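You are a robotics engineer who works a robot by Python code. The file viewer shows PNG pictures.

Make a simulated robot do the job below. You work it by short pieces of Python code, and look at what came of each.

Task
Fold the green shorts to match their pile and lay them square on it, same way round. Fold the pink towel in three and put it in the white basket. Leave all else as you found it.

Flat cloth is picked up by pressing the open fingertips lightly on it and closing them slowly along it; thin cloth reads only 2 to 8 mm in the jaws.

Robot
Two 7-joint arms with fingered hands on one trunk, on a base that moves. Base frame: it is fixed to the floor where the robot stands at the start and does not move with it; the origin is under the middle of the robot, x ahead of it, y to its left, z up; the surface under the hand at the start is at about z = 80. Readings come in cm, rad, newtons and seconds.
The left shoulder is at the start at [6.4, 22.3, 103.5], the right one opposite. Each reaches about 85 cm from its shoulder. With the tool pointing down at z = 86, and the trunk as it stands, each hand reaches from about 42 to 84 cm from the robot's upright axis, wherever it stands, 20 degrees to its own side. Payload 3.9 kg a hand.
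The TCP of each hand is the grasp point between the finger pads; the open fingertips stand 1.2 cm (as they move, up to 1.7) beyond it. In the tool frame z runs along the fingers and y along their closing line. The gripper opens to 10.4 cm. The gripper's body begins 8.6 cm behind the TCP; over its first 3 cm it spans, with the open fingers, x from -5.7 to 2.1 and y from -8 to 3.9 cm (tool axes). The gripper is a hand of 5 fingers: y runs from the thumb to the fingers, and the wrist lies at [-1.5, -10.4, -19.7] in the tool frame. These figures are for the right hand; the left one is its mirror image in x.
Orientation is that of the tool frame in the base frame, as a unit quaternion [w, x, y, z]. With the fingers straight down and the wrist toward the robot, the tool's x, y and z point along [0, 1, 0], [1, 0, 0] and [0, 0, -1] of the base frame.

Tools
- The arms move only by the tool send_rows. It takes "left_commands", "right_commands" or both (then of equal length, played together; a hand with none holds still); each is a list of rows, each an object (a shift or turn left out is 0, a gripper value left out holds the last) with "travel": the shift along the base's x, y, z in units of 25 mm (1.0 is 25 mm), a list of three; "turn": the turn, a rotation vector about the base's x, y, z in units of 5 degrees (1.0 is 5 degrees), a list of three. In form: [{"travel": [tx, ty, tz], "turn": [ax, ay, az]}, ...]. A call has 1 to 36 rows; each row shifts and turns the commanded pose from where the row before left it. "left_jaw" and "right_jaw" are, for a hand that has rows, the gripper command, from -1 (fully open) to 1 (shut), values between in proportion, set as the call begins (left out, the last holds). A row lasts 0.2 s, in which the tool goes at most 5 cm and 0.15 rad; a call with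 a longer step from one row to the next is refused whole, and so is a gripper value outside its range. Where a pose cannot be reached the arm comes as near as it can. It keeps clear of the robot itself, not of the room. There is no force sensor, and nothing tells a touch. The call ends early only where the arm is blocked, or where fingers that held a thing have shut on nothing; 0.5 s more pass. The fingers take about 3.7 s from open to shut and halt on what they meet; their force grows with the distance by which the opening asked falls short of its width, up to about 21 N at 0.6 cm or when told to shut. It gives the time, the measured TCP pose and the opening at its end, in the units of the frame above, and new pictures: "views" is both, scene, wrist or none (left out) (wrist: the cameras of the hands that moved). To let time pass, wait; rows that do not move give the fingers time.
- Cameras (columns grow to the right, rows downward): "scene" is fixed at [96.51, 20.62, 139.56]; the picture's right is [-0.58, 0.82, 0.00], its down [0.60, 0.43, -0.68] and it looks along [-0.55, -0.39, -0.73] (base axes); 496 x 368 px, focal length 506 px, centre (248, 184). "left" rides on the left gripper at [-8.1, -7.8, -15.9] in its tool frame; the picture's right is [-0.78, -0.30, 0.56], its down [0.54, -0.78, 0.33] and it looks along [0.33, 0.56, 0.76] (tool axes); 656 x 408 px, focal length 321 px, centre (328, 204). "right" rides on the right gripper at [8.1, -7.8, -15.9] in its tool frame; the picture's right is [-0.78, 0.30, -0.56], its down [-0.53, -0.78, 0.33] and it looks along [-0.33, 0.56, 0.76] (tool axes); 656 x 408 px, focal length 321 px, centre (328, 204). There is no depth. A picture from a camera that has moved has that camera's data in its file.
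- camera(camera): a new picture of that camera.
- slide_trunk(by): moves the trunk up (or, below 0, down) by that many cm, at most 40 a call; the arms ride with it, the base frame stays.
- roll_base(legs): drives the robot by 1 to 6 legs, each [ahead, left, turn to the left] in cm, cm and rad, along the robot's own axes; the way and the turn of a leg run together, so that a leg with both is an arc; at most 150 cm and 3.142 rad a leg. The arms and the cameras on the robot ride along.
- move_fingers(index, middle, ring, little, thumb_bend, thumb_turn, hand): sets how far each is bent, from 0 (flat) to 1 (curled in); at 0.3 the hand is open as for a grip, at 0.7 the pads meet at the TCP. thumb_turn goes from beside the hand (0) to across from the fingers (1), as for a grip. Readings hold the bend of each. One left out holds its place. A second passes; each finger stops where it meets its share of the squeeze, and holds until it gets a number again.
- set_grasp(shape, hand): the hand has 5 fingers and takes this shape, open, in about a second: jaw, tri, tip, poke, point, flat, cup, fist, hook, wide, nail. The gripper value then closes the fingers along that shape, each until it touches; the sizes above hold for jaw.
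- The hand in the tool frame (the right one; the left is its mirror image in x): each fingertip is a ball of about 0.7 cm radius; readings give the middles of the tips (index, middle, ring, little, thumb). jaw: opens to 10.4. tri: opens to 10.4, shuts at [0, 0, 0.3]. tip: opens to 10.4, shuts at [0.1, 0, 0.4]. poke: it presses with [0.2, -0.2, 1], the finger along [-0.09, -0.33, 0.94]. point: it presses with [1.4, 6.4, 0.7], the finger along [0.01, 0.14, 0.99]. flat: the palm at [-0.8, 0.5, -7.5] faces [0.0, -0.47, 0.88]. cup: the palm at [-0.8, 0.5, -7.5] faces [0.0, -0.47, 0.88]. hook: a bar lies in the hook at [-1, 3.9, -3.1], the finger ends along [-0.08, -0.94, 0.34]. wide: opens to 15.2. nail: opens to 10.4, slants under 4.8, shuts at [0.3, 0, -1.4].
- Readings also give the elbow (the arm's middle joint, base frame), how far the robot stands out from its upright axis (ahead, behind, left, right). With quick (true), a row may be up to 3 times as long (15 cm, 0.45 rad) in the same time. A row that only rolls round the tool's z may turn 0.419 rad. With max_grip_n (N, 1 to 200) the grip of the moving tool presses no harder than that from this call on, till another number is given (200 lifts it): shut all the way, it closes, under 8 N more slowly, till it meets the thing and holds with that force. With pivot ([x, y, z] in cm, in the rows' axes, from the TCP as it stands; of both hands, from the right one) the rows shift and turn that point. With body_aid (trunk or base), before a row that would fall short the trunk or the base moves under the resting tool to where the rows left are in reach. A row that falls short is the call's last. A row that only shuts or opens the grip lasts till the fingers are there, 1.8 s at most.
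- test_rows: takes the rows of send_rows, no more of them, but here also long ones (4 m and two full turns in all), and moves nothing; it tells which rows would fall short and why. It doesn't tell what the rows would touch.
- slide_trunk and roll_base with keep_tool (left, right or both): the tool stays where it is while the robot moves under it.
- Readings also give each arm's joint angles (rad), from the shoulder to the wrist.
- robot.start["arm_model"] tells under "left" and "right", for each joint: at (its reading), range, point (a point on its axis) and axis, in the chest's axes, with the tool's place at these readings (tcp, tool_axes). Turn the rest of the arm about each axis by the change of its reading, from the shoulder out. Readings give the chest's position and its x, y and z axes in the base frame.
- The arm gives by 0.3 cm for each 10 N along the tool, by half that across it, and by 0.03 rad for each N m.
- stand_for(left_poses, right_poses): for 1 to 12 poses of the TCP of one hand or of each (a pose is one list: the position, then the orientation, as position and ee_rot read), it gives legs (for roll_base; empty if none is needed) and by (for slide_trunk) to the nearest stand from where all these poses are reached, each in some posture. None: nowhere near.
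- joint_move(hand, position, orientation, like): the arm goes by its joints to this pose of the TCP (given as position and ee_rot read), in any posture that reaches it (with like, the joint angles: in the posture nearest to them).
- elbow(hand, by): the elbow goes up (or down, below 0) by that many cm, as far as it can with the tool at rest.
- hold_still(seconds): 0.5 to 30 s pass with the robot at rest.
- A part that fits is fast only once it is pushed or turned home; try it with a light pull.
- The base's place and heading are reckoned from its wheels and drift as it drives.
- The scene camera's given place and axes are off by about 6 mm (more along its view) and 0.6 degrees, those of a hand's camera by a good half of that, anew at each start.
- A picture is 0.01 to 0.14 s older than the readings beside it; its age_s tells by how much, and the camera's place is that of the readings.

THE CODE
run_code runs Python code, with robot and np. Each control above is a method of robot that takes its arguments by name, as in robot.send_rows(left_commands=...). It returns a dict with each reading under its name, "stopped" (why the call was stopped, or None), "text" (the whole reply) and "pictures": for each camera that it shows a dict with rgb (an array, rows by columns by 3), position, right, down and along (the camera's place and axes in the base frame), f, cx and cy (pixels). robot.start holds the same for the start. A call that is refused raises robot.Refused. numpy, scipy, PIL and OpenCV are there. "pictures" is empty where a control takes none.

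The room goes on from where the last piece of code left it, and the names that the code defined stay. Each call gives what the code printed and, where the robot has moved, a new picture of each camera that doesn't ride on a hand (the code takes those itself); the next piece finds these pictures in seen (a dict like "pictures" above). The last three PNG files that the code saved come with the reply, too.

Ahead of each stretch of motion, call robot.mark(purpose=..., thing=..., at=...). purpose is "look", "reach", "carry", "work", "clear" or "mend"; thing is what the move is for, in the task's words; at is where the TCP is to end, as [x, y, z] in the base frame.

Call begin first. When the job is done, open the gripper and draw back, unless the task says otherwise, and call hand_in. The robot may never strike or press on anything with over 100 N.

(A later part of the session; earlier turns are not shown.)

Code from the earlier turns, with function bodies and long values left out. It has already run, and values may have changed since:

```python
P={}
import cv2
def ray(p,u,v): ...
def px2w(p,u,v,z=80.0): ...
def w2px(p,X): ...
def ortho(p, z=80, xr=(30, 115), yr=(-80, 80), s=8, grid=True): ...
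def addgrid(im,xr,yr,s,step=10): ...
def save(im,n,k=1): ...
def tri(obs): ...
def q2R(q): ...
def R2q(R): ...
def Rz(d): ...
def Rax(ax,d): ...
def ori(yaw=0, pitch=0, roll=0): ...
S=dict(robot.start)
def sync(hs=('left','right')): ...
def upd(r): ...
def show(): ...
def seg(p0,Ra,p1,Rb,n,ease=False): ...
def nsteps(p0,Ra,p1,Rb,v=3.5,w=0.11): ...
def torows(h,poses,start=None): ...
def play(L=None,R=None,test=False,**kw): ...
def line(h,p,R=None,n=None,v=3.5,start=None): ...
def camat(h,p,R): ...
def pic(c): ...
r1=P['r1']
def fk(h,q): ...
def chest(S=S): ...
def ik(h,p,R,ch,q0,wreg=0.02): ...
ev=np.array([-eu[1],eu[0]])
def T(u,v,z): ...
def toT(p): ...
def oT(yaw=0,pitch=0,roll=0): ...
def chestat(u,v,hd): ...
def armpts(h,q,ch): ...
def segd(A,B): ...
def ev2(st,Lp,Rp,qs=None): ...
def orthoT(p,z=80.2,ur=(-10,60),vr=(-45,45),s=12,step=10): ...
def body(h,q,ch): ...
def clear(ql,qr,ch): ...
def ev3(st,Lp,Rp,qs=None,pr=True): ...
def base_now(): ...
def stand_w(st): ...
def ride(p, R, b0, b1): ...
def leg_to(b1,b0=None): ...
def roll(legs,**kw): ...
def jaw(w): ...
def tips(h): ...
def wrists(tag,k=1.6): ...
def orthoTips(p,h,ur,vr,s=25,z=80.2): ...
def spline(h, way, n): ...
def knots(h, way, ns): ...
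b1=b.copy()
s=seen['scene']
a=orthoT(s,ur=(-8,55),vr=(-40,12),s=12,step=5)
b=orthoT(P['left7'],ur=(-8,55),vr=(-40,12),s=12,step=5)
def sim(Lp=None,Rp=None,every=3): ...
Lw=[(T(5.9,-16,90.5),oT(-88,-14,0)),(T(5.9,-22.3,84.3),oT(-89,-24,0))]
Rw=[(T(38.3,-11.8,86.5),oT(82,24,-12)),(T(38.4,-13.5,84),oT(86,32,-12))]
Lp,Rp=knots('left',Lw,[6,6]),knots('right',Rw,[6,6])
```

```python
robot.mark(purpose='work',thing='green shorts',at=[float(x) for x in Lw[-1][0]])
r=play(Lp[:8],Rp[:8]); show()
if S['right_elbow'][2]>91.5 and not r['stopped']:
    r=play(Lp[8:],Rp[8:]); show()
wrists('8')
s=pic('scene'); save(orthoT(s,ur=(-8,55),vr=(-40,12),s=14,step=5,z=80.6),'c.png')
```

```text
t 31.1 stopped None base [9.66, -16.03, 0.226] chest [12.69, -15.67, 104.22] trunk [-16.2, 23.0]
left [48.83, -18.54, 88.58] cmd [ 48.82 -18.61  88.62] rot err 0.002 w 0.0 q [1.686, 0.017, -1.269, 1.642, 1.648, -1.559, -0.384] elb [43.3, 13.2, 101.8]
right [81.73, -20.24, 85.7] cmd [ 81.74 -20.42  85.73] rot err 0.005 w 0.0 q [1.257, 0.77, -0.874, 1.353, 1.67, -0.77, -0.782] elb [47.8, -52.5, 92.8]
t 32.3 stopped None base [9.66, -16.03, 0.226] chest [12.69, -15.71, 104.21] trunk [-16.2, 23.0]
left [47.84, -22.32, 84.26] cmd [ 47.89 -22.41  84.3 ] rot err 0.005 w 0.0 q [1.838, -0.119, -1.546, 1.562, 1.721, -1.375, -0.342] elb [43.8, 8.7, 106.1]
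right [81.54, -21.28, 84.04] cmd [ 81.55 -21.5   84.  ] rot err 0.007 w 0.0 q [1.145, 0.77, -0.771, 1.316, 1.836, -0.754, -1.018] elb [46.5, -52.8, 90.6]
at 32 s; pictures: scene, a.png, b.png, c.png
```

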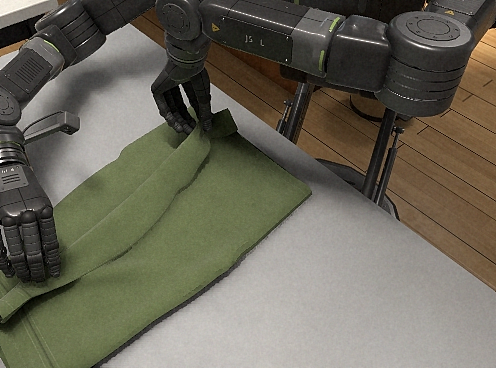

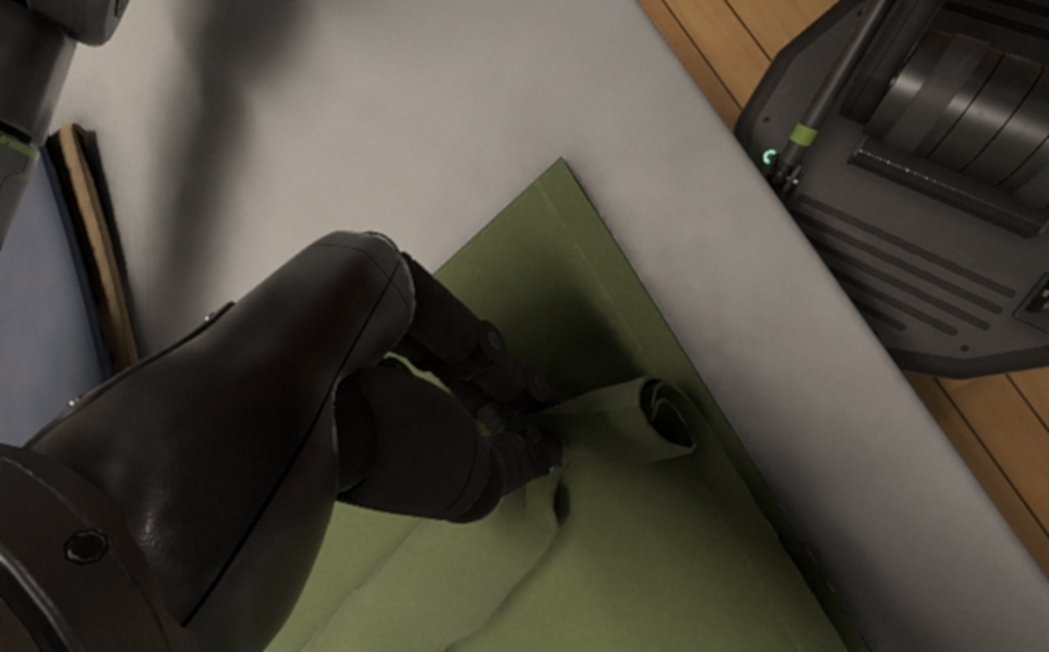

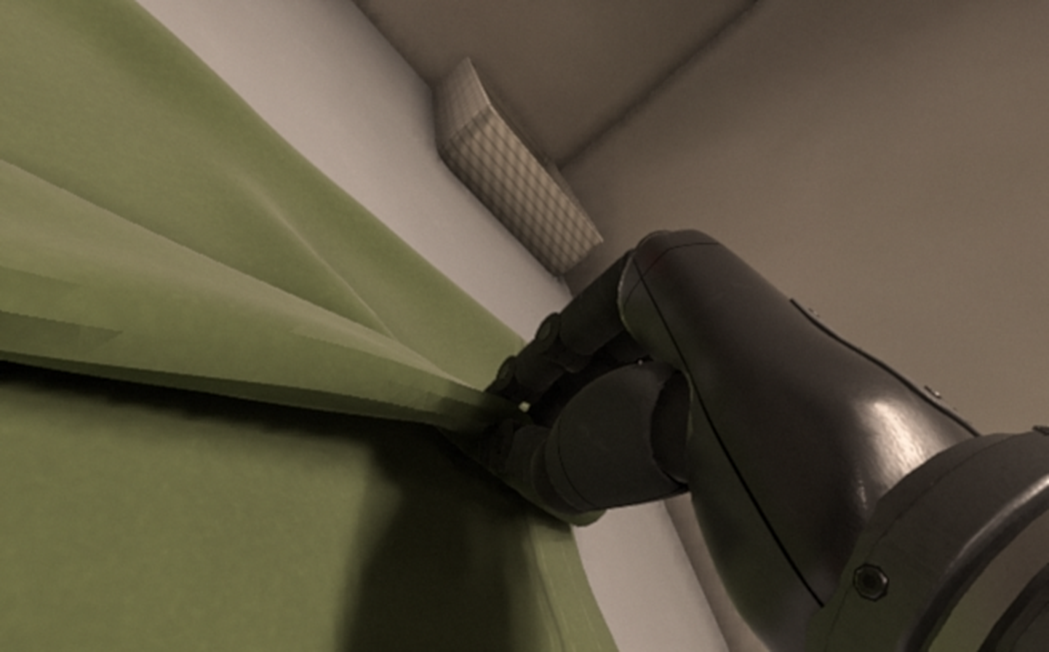

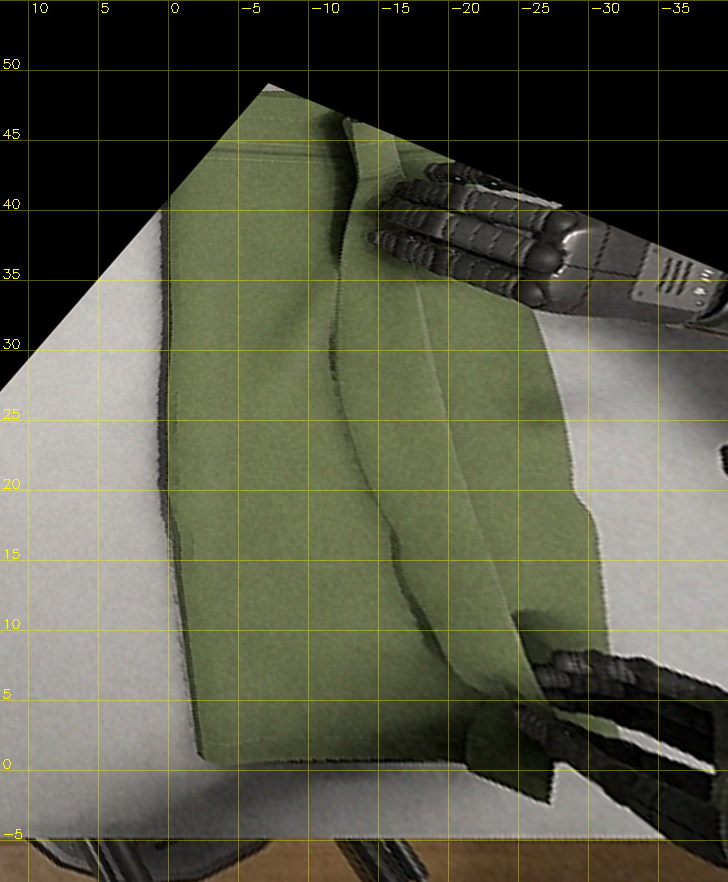

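```python
Lw=[(T(5.8,-24.6,83.3),oT(-89,-27,0))]; Rw=[(T(38.4,-15.3,83.6),oT(86,33,-12))]
robot.mark(purpose='work',thing='green shorts',at=[float(x) for x in Lw[-1][0]])
r=play(knots('left',Lw,[4]),knots('right',Rw,[4])); show()
s=pic('scene'); a=orthoT(s,ur=(-8,55),vr=(-40,8),s=13,step=5,z=80.6)
Lw=[(T(5.8,-26.2,84.2),oT(-89,-27,0))]; Rw=[(T(38.4,-16.9,84.6),oT(86,33,-12))]
robot.mark(purpose='clear',thing='green shorts',at=[float(x) for x in Lw[-1][0]])
r=play(knots('left',Lw,[9]),knots('right',Rw,[9]),left_jaw=jaw(5),right_jaw=jaw(5)); show()
wrists('9')
s=pic('scene'); save(np.concatenate([a,orthoT(s,ur=(-8,55),vr=(-40,8),s=13,step=5,z=80.6)],1),'c.png')
```

```text
t 33.6 stopped None base [9.66, -16.03, 0.226] chest [12.67, -15.76, 104.21] trunk [-16.2, 23.0]
left [47.28, -24.56, 83.27] cmd [ 47.25 -24.62  83.3 ] rot err 0.002 w 0.0 q [1.838, -0.213, -1.573, 1.501, 1.698, -1.389, -0.312] elb [43.8, 5.6, 106.0]
right [81.09, -23.1, 83.63] cmd [ 81.13 -23.25  83.6 ] rot err 0.005 w 0.0 q [1.101, 0.801, -0.733, 1.328, 1.878, -0.766, -1.061] elb [45.6, -53.9, 90.2]
t 35.9 stopped None base [9.66, -16.03, 0.226] chest [12.66, -15.76, 104.21] trunk [-16.2, 23.0]
left [46.86, -26.09, 84.22] cmd [ 46.88 -26.18  84.2 ] rot err 0.002 w 4.96 q [1.852, -0.257, -1.553, 1.463, 1.707, -1.405, -0.302] elb [43.7, 4.1, 106.4]
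right [80.73, -24.6, 84.58] cmd [ 80.75 -24.81  84.6 ] rot err 0.007 w 4.99 q [1.094, 0.836, -0.71, 1.347, 1.897, -0.791, -1.061] elb [45.1, -54.9, 90.6]
at 36 s; pictures: scene, a.png, b.png, c.png
```

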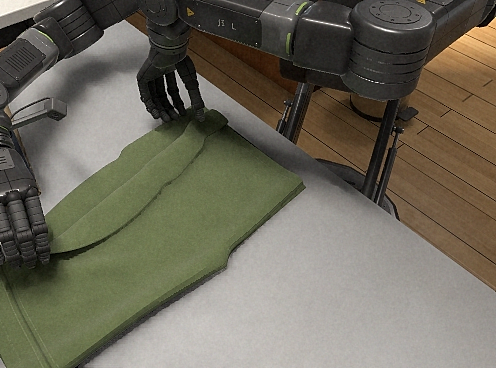

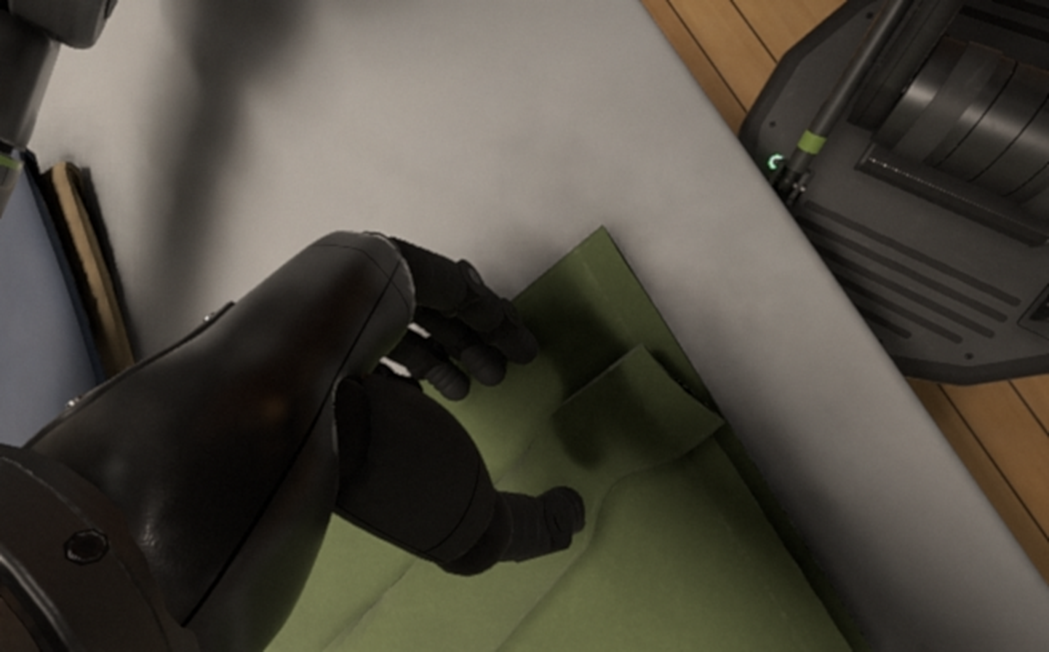

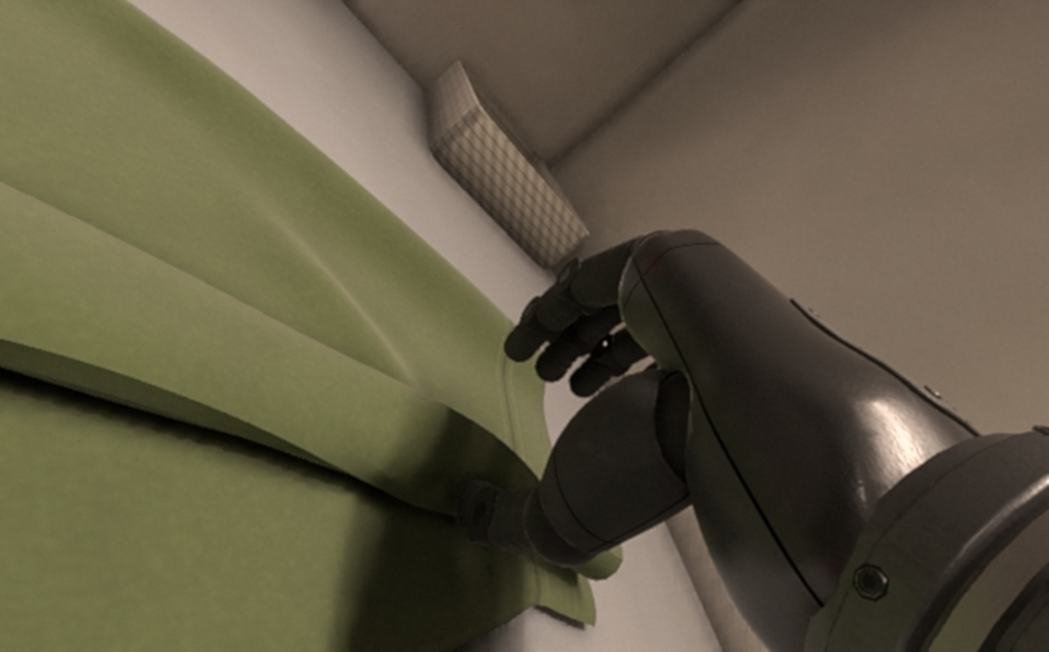

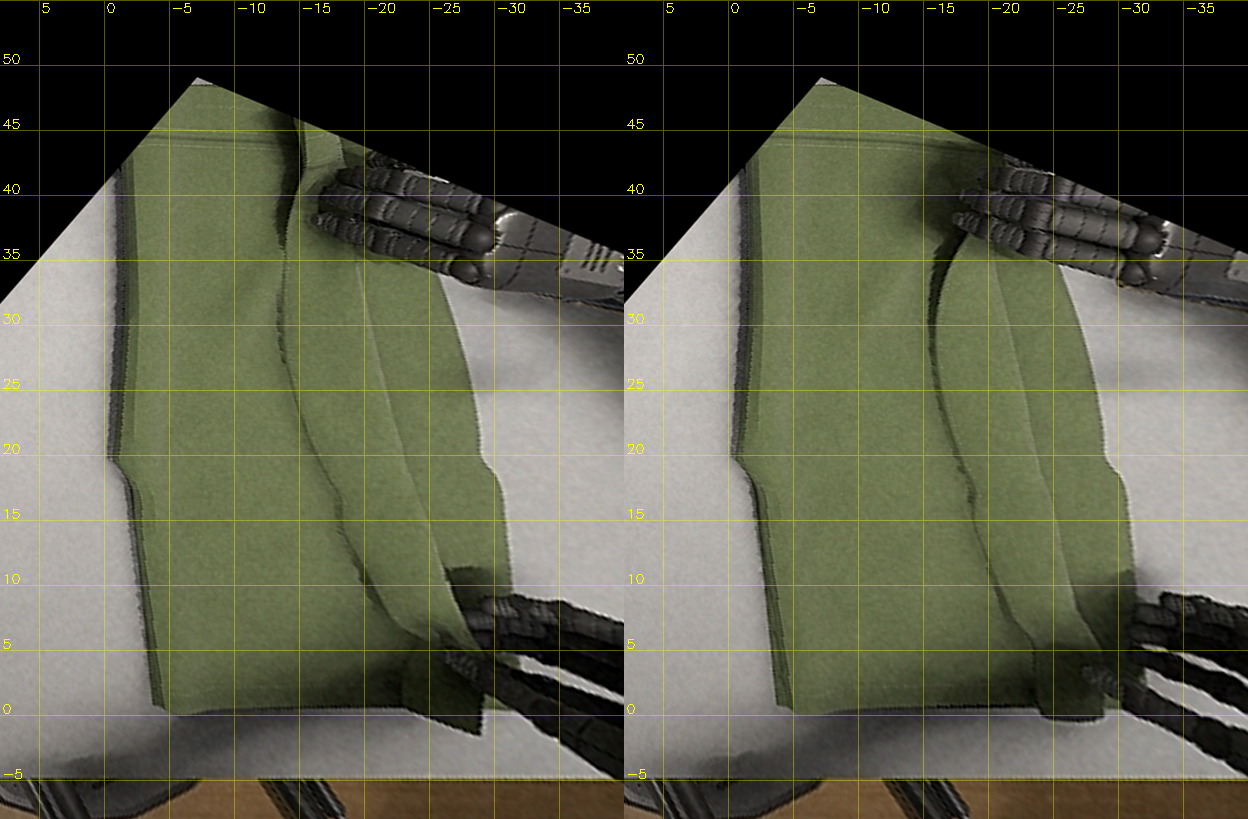

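```python
P['s9']=s
im=s['rgb'][90:290,20:270].astype(float); save(np.clip((im-15)*1.6,0,255).astype(np.uint8),'a.png',5)
im=P['left9']['rgb'][120:408,250:560].astype(float); save(np.clip((im-5)*3,0,255).astype(np.uint8),'b.png',3.5)
a=orthoT(P['left9'],ur=(-8,55),vr=(-40,5),s=13,step=5,z=81); b=orthoT(P['right9'],ur=(-8,55),vr=(-40,5),s=13,step=5,z=81)
save(np.clip(np.concatenate([a,b],1)*1.5,0,255).astype(np.uint8),'c.png')
for h in ['left','right']: print(tips(h))
```

```text
[[  5.14 -28.75  82.51]
 [  6.93 -28.74  82.38]
 [  8.67 -29.    82.76]
 [  9.98 -29.73  83.7 ]
 [  5.74 -23.12  85.47]]
[[ 38.02 -13.69  85.93]
 [ 39.61 -14.02  86.23]
 [ 41.09 -14.44  86.72]
 [ 42.4  -15.23  88.13]
 [ 38.22 -19.37  82.53]]
at 36 s; pictures: a.png, b.png, c.png
```

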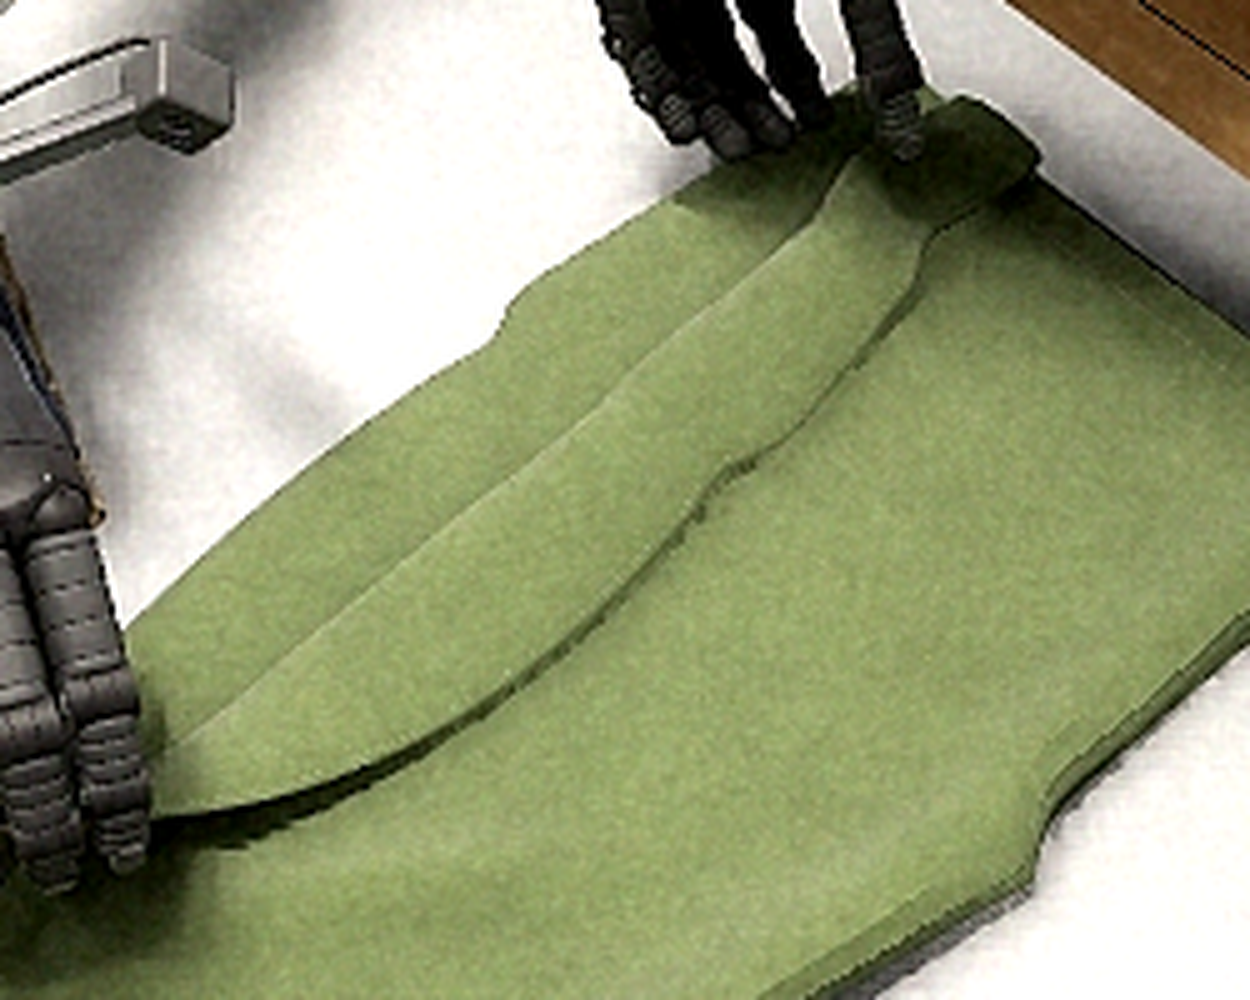

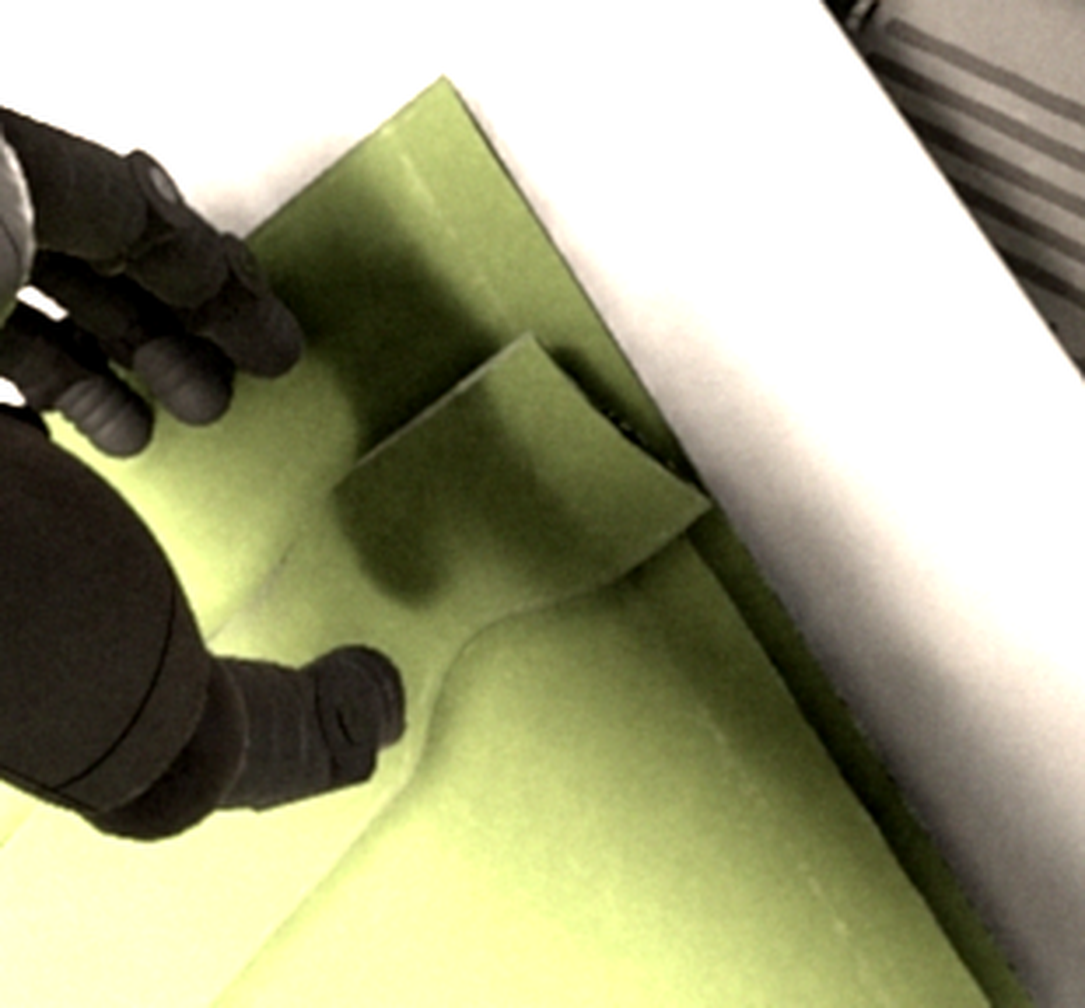

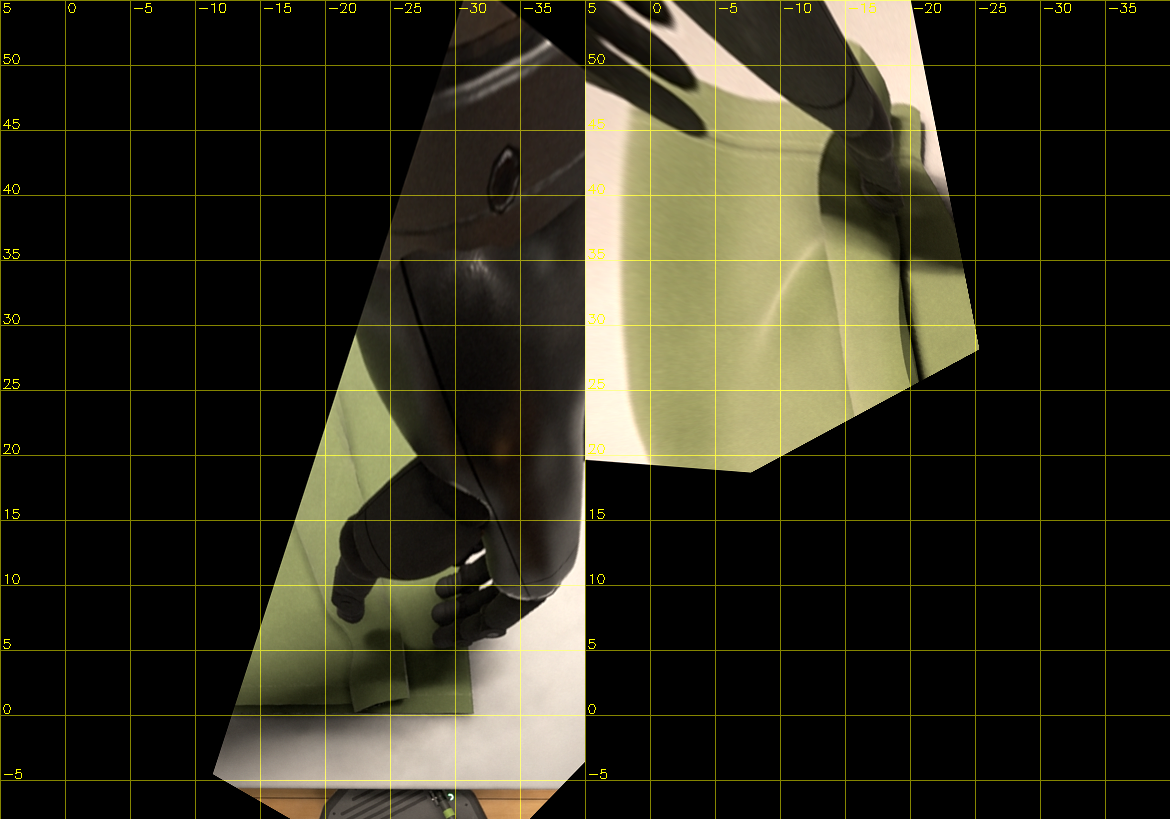

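```python
def bytip(tipT,R,off): return (T(*tipT)-R@np.array(off),R)
idx=[0.55,5.8,0.3]
o1=oT(74,-12,-2); o2=oT(78,-14,0); o3=oT(84,-16,2)
Rw=[bytip((38.5,-11.8,83.6),o1,idx),bytip((36.5,-12.8,81.75),o1,idx),bytip((33,-17,81.7),o1,idx),bytip((26,-21.3,81.7),o2,idx),bytip((19,-24.6,81.7),o3,idx),bytip((15,-29,82.2),o3,idx)]
Lw=[(T(5.8,-25,88.5),oT(-87,-22,0)),(T(6,-6,95),oT(-55,0,0))]
Rp=knots('right',Rw,[9,3,4,5,5,4]); Lp=knots('left',Lw,[3,10]); Lp+= [Lp[-1]]*(len(Rp)-len(Lp))
play(Lp,Rp,test=True); q=sim(Lp,Rp); print(q)
for p,R in Rp[::3]: print(np.round([np.r_[toT(x),x[2]] for x in (p+R@np.array(idx),p+R@np.array([0,-5.9,0.2]))],1).tolist())
```

```text
every row is in reach
left fingertips at the last pose, as now bent (base frame): [[52.5, -9.7, 94.6], [54.0, -9.0, 94.6], [55.7, -8.5, 95.0], [57.0, -8.2, 96.2], [50.6, -3.4, 94.7]]
right fingertips at the last pose, as now bent (base frame): [[54.3, -33.2, 82.8], [55.9, -33.8, 82.8], [57.4, -34.2, 83.1], [59.1, -34.3, 84.1], [52.8, -39.3, 84.7]]
2  l err 0.0 elb [ -5.   5. 108.] wr [  7. -23. 111.] r err 0.0 elb [ 13. -53.  94.] wr [ 35. -33. 100.] clr 11.2
5  l err 0.0 elb [ -7.  10. 108.] wr [  6. -17. 113.] r err 0.0 elb [ 15. -49.  97.] wr [ 35. -28. 104.] clr 11.8
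8  l err 0.0 elb [-10.  16. 108.] wr [  4.  -9. 115.] r err 0.0 elb [ 16. -45. 100.] wr [ 37. -23. 107.] clr 13.1
11  l err 0.0 elb [-16.  23. 106.] wr [  2.  -0. 115.] r err 0.0 elb [ 15. -47.  98.] wr [ 35. -24. 105.] clr 13.0
14  l err 0.0 elb [-18.  25. 105.] wr [  1.   3. 115.] r err 0.0 elb [ 14. -51.  98.] wr [ 32. -28. 105.] clr 14.9
17  l err 0.0 elb [-18.  25. 105.] wr [  1.   3. 115.] r err 0.0 elb [ 13. -55.  98.] wr [ 29. -30. 105.] clr 15.4
20  l err 0.0 elb [-18.  25. 105.] wr [  1.   3. 115.] r err 0.0 elb [ 12. -58.  98.] wr [ 26. -32. 105.] clr 16.1
23  l err 0.0 elb [-18.  25. 105.] wr [  1.   3. 115.] r err 0.0 elb [ 10. -61.  99.] wr [ 23. -34. 105.] clr 17.2
26  l err 0.0 elb [-18.  25. 105.] wr [  1.   3. 115.] r err 0.0 elb [  8. -63.  99.] wr [ 20. -36. 105.] clr 17.2
29  l err 0.0 elb [-18.  25. 105.] wr [  1.   3. 115.] r err 0.0 elb [  5. -67. 101.] wr [ 17. -39. 106.] clr 19.2
{'left': array([ 1.80003373,  0.56543055, -1.25649933,  1.89863858,  1.75935366,
       -1.23001451, -0.06633676]), 'right': array([ 1.36250629,  1.36114099, -1.04638345,  2.15222855,  1.68696224,
       -1.37882329, -0.21482368])}
[[38.5, -11.6, 87.1], [37.9, -22.0, 81.8]]
[[38.8, -11.3, 86.0], [37.2, -22.6, 83.5]]
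[[38.7, -11.4, 84.6], [36.4, -22.9, 85.1]]
[[38.1, -12.0, 83.1], [35.4, -23.1, 85.7]]
[[35.7, -13.5, 81.7], [33.1, -24.7, 84.3]]
[[33.0, -17.0, 81.7], [30.4, -28.1, 84.2]]
[[28.9, -19.7, 81.7], [26.8, -30.9, 84.5]]
[[24.6, -22.0, 81.7], [23.0, -33.2, 84.7]]
[[20.3, -23.9, 81.7], [19.5, -35.1, 84.9]]
[[16.9, -26.5, 81.9], [16.2, -37.8, 85.2]]
at 36 s; pictures: scene
```

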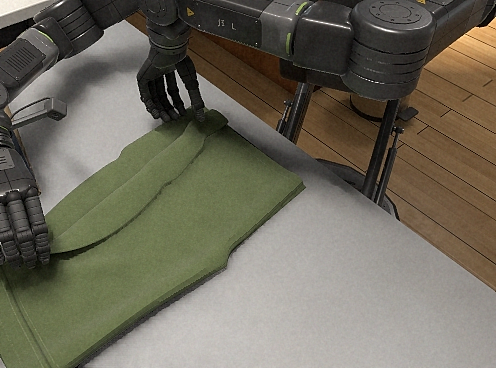

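```python
robot.mark(purpose='work',thing='green shorts',at=[float(x) for x in Rp[20][0]])
r=play(Lp[:21],Rp[:21],right_jaw=-1); show(); print(tips('right'))
wrists('10')
s=pic('scene'); save(orthoT(s,ur=(-8,55),vr=(-40,8),s=13,step=5,z=80.6),'c.png')
```

```text
t 40.7 stopped None base [9.66, -16.03, 0.226] chest [12.63, -15.6, 104.19] trunk [-16.2, 23.0]
left [51.89, -6.46, 94.96] cmd [51.82 -6.59 95.  ] rot err 0.004 w 4.96 q [1.85, 0.578, -1.311, 1.906, 1.785, -1.19, -0.066] elb [35.0, 29.3, 106.6]
right [65.75, -31.2, 83.33] cmd [ 65.76 -31.41  83.39] rot err 0.006 w 10.29 q [1.466, 1.031, -1.126, 1.761, 1.536, -1.393, -0.215] elb [44.8, -58.8, 99.0]
[[ 25.82 -21.25  81.71]
 [ 27.5  -21.37  81.53]
 [ 29.13 -21.55  81.96]
 [ 30.73 -21.76  83.73]
 [ 24.11 -32.37  84.59]]
at 41 s; pictures: scene, a.png, b.png, c.png
```

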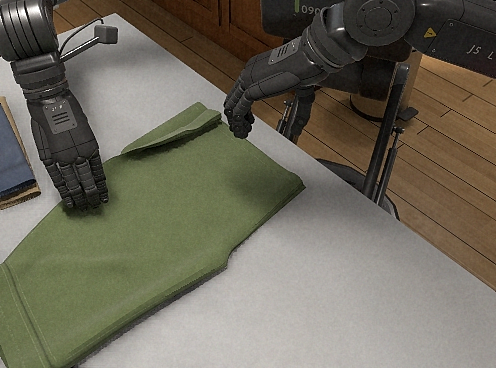

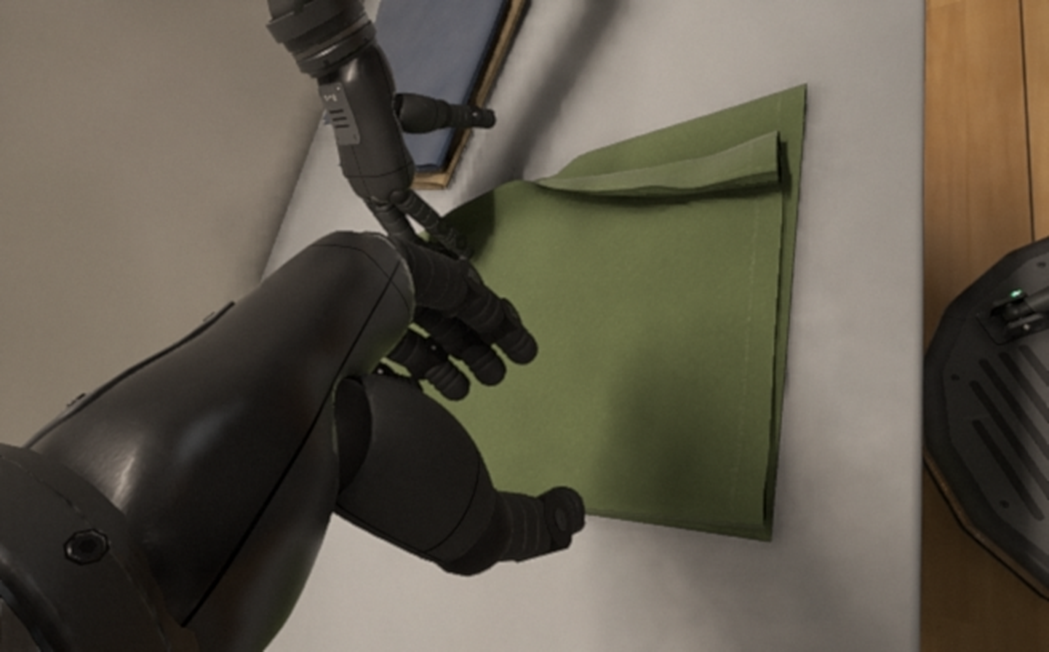

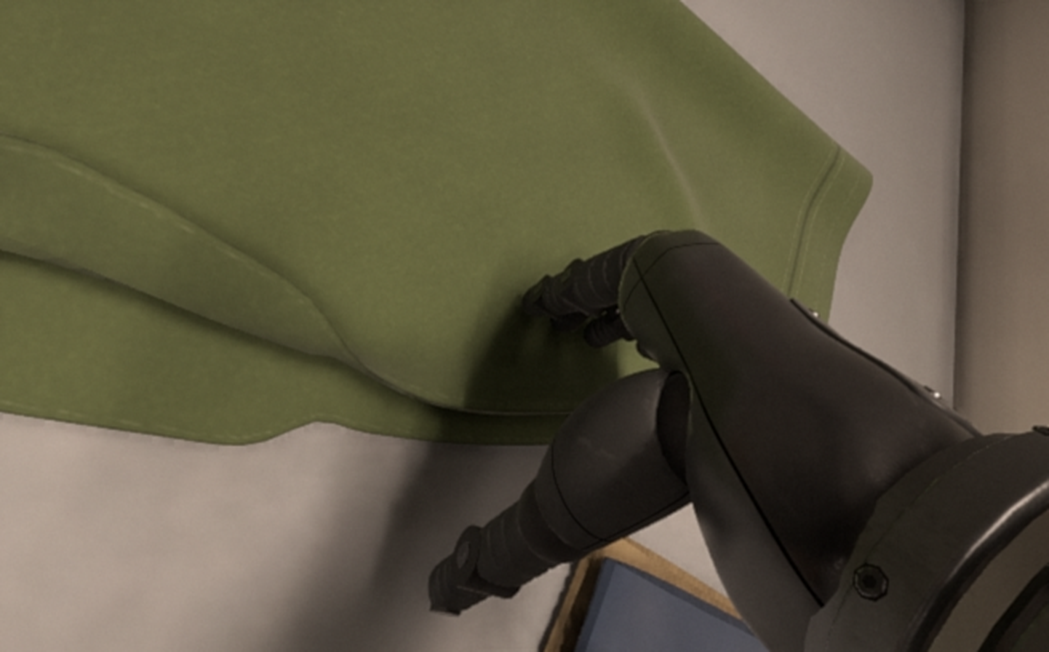

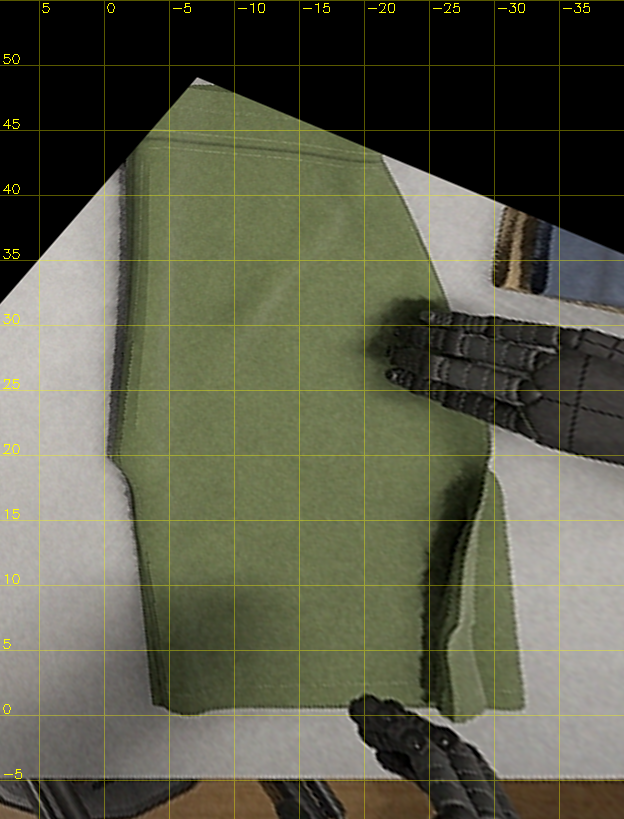

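```python
o3=oT(80,-15,0)
Rw=[bytip((17,-24.0,81.85),o3,idx),bytip((11,-26.8,81.85),o3,idx),bytip((8,-30.5,82.2),o3,idx)]
Rp=knots('right',Rw,[5,5,4]); play(R=Rp,test=True); q=sim(None,Rp); print(q)
robot.mark(purpose='work',thing='green shorts',at=[float(x) for x in Rp[-1][0]])
r=play(R=Rp); show(); print(tips('right'))
wrists('11')
s=pic('scene'); save(orthoT(s,ur=(-8,55),vr=(-40,8),s=13,step=5,z=80.6),'c.png')
```

```text
every row is in reach
right fingertips at the last pose, as now bent (base frame): [[47.9, -30.8, 82.2], [49.4, -31.2, 82.1], [51.0, -31.8, 82.5], [52.6, -32.3, 84.3], [44.0, -41.3, 85.3]]
2  r err 0.0 elb [ 10. -62. 100.] wr [ 20. -34. 105.] clr 16.3
5  r err 0.0 elb [  8. -64. 100.] wr [ 16. -35. 105.] clr 15.6
8  r err 0.0 elb [  6. -66. 101.] wr [ 12. -37. 105.] clr 16.2
11  r err 0.0 elb [  3. -69. 102.] wr [  9. -39. 106.] clr 18.0
13  r err 0.0 elb [  0. -70. 104.] wr [  8. -41. 106.] clr 19.9
{'left': array([ 1.85 ,  0.578, -1.311,  1.906,  1.785, -1.19 , -0.066]), 'right': array([ 1.39434002,  1.55850759, -1.10395557,  2.45825961,  1.65784332,
       -1.25510789, -0.0291526 ])}
t 44.3 stopped None base [9.66, -16.03, 0.226] chest [12.52, -15.64, 104.2] trunk [-16.2, 23.0]
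left [51.9, -6.47, 94.96] cmd [51.82 -6.59 95.  ] rot err 0.004 w 4.96 q [1.848, 0.576, -1.311, 1.902, 1.785, -1.19, -0.07] elb [35.0, 29.3, 106.5]
right [46.27, -35.93, 83.98] cmd [ 46.3  -36.16  83.99] rot err 0.006 w 10.29 q [1.335, 1.553, -1.04, 2.463, 1.66, -1.257, -0.019] elb [31.21, -67.7, 103.5]
[[  7.81 -30.44  82.29]
 [  9.49 -30.5   82.09]
 [ 11.13 -30.63  82.51]
 [ 12.76 -30.77  84.26]
 [  6.48 -41.57  85.32]]
at 44 s; pictures: scene, a.png, b.png, c.png
```

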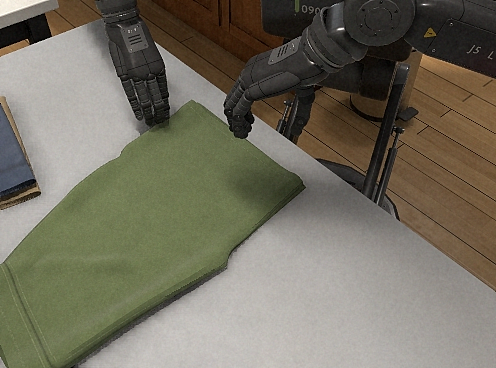

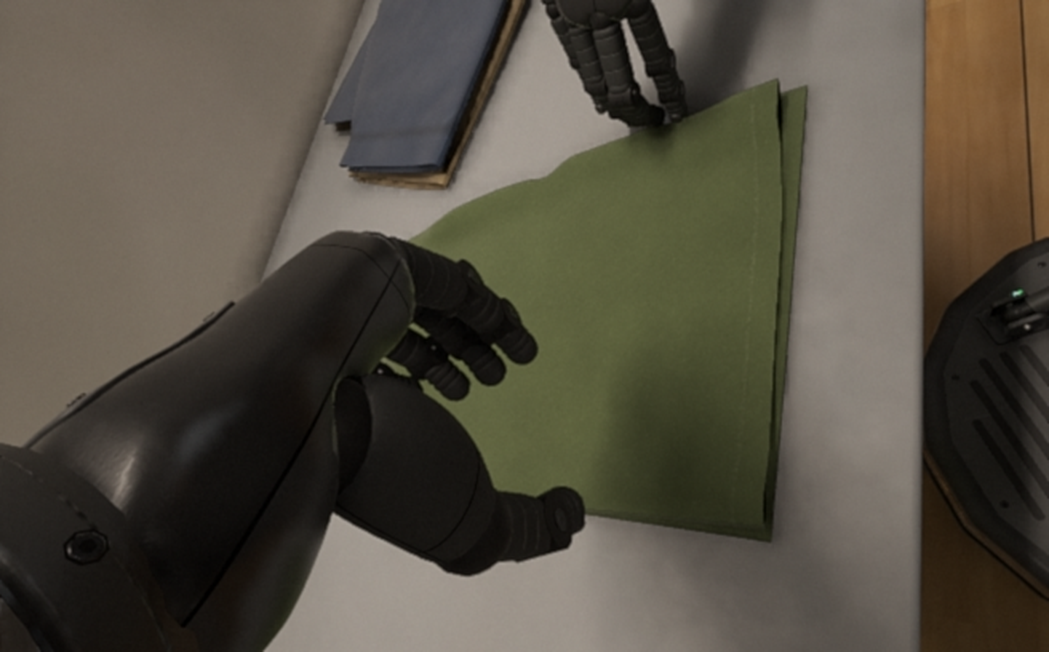

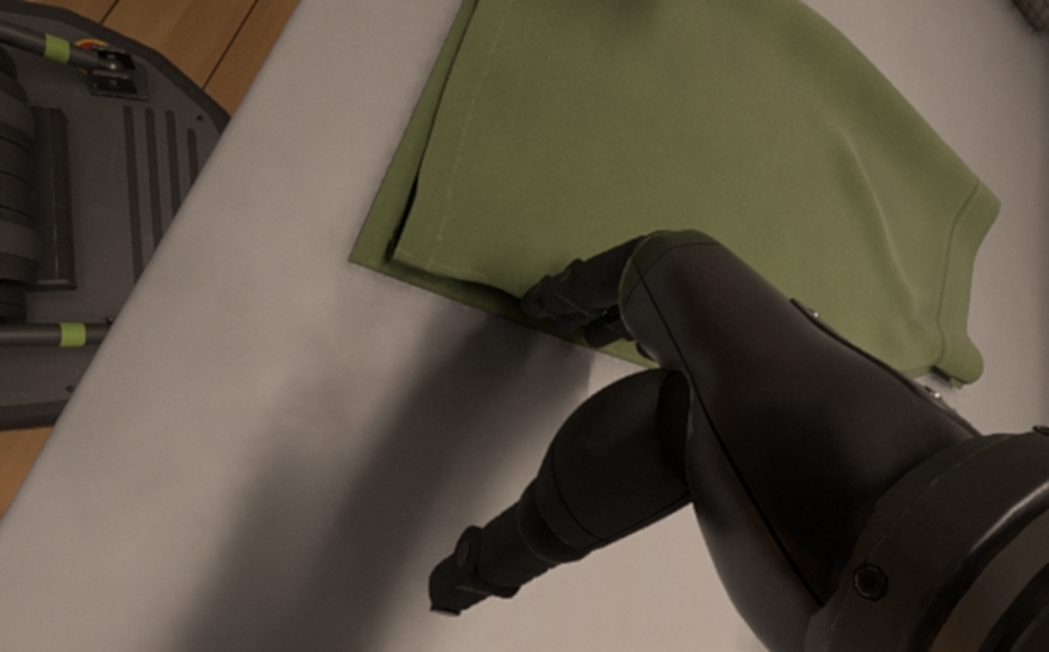

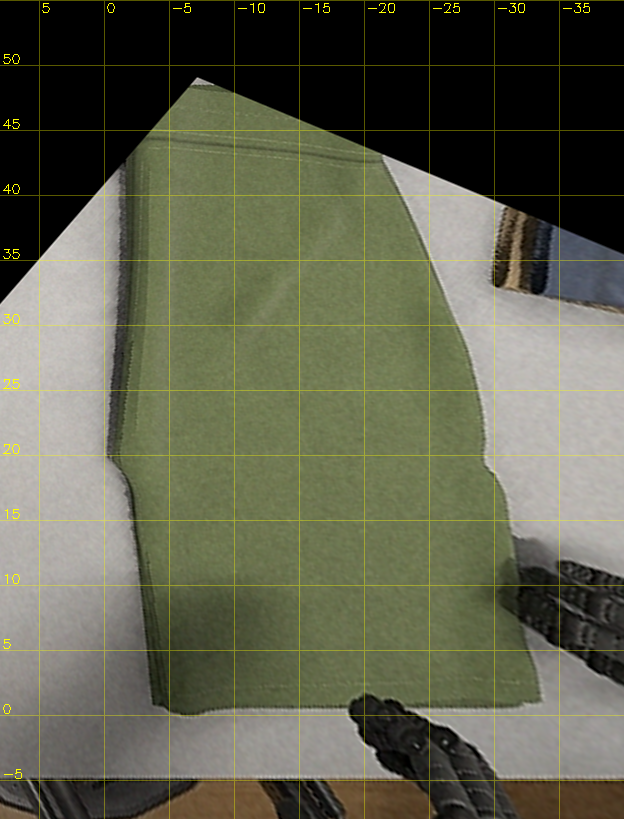

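```python
l7,l11,l6=P['left7'],P['left11'],P['left6']
def crop(p,x0,y0,x1,y1,k,g=1.5):
    im=np.clip(p['rgb'][y0:y1,x0:x1].astype(float)*g,0,255).astype(np.uint8)
    im=cv2.resize(im,None,fx=k,fy=k,interpolation=cv2.INTER_CUBIC)
    for x in range((x0//20+1)*20,x1,20): cv2.line(im,(int((x-x0+.5)*k),0),(int((x-x0+.5)*k),8),(255,255,0),1); cv2.putText(im,str(x),(int((x-x0)*k)-10,20),0,0.4,(255,255,0),1)
    for y in range((y0//20+1)*20,y1,20): cv2.line(im,(0,int((y-y0+.5)*k)),(8,int((y-y0+.5)*k)),(255,255,0),1); cv2.putText(im,str(y),(10,int((y-y0+.5)*k)+4),0,0.4,(255,255,0),1)
    return im
save(crop(l7,90,60,230,220,5),'a.png'); save(crop(l11,190,0,350,130,6),'b.png')
for k,obs in dict(A=[(r1,52,247),(l11,278,104),(l6,182.5,122)],B=[(r1,118,97),(l11,213,103),(l6,123,156)],C=[(r1,295,281),(l7,189.5,74.5)],D=[(r1,309.5,125),(l7,112,132)],E=[(r1,193,67),(l11,203,77),(l6,102,148)]).items():
    X,e=tri(obs); print(k,np.round(toT(X),1),round(X[2],1),e)
```

```text
A [ 32.3 -30.8] 81.6 [array([2.6, 1.3]), array([-2.1,  1.8]), array([ 0.7, -0.9])]
B [ 50.5 -34.6] 82.4 [array([1.7, 3.6]), array([-1.1, -0.2]), array([-0.8,  1.1])]
C [ 28. -57.] 82.2 [array([1.1, 1.4]), array([-0.4,  1.3])]
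D [ 53.8 -61.9] 82.7 [array([1.3, 2.4]), array([-1.3,  1.7])]
E [ 58.7 -43. ] 82.3 [array([1.2, 2.9]), array([-1.5, -0.1]), array([-0.1,  0.7])]
at 44 s; pictures: a.png, b.png
```

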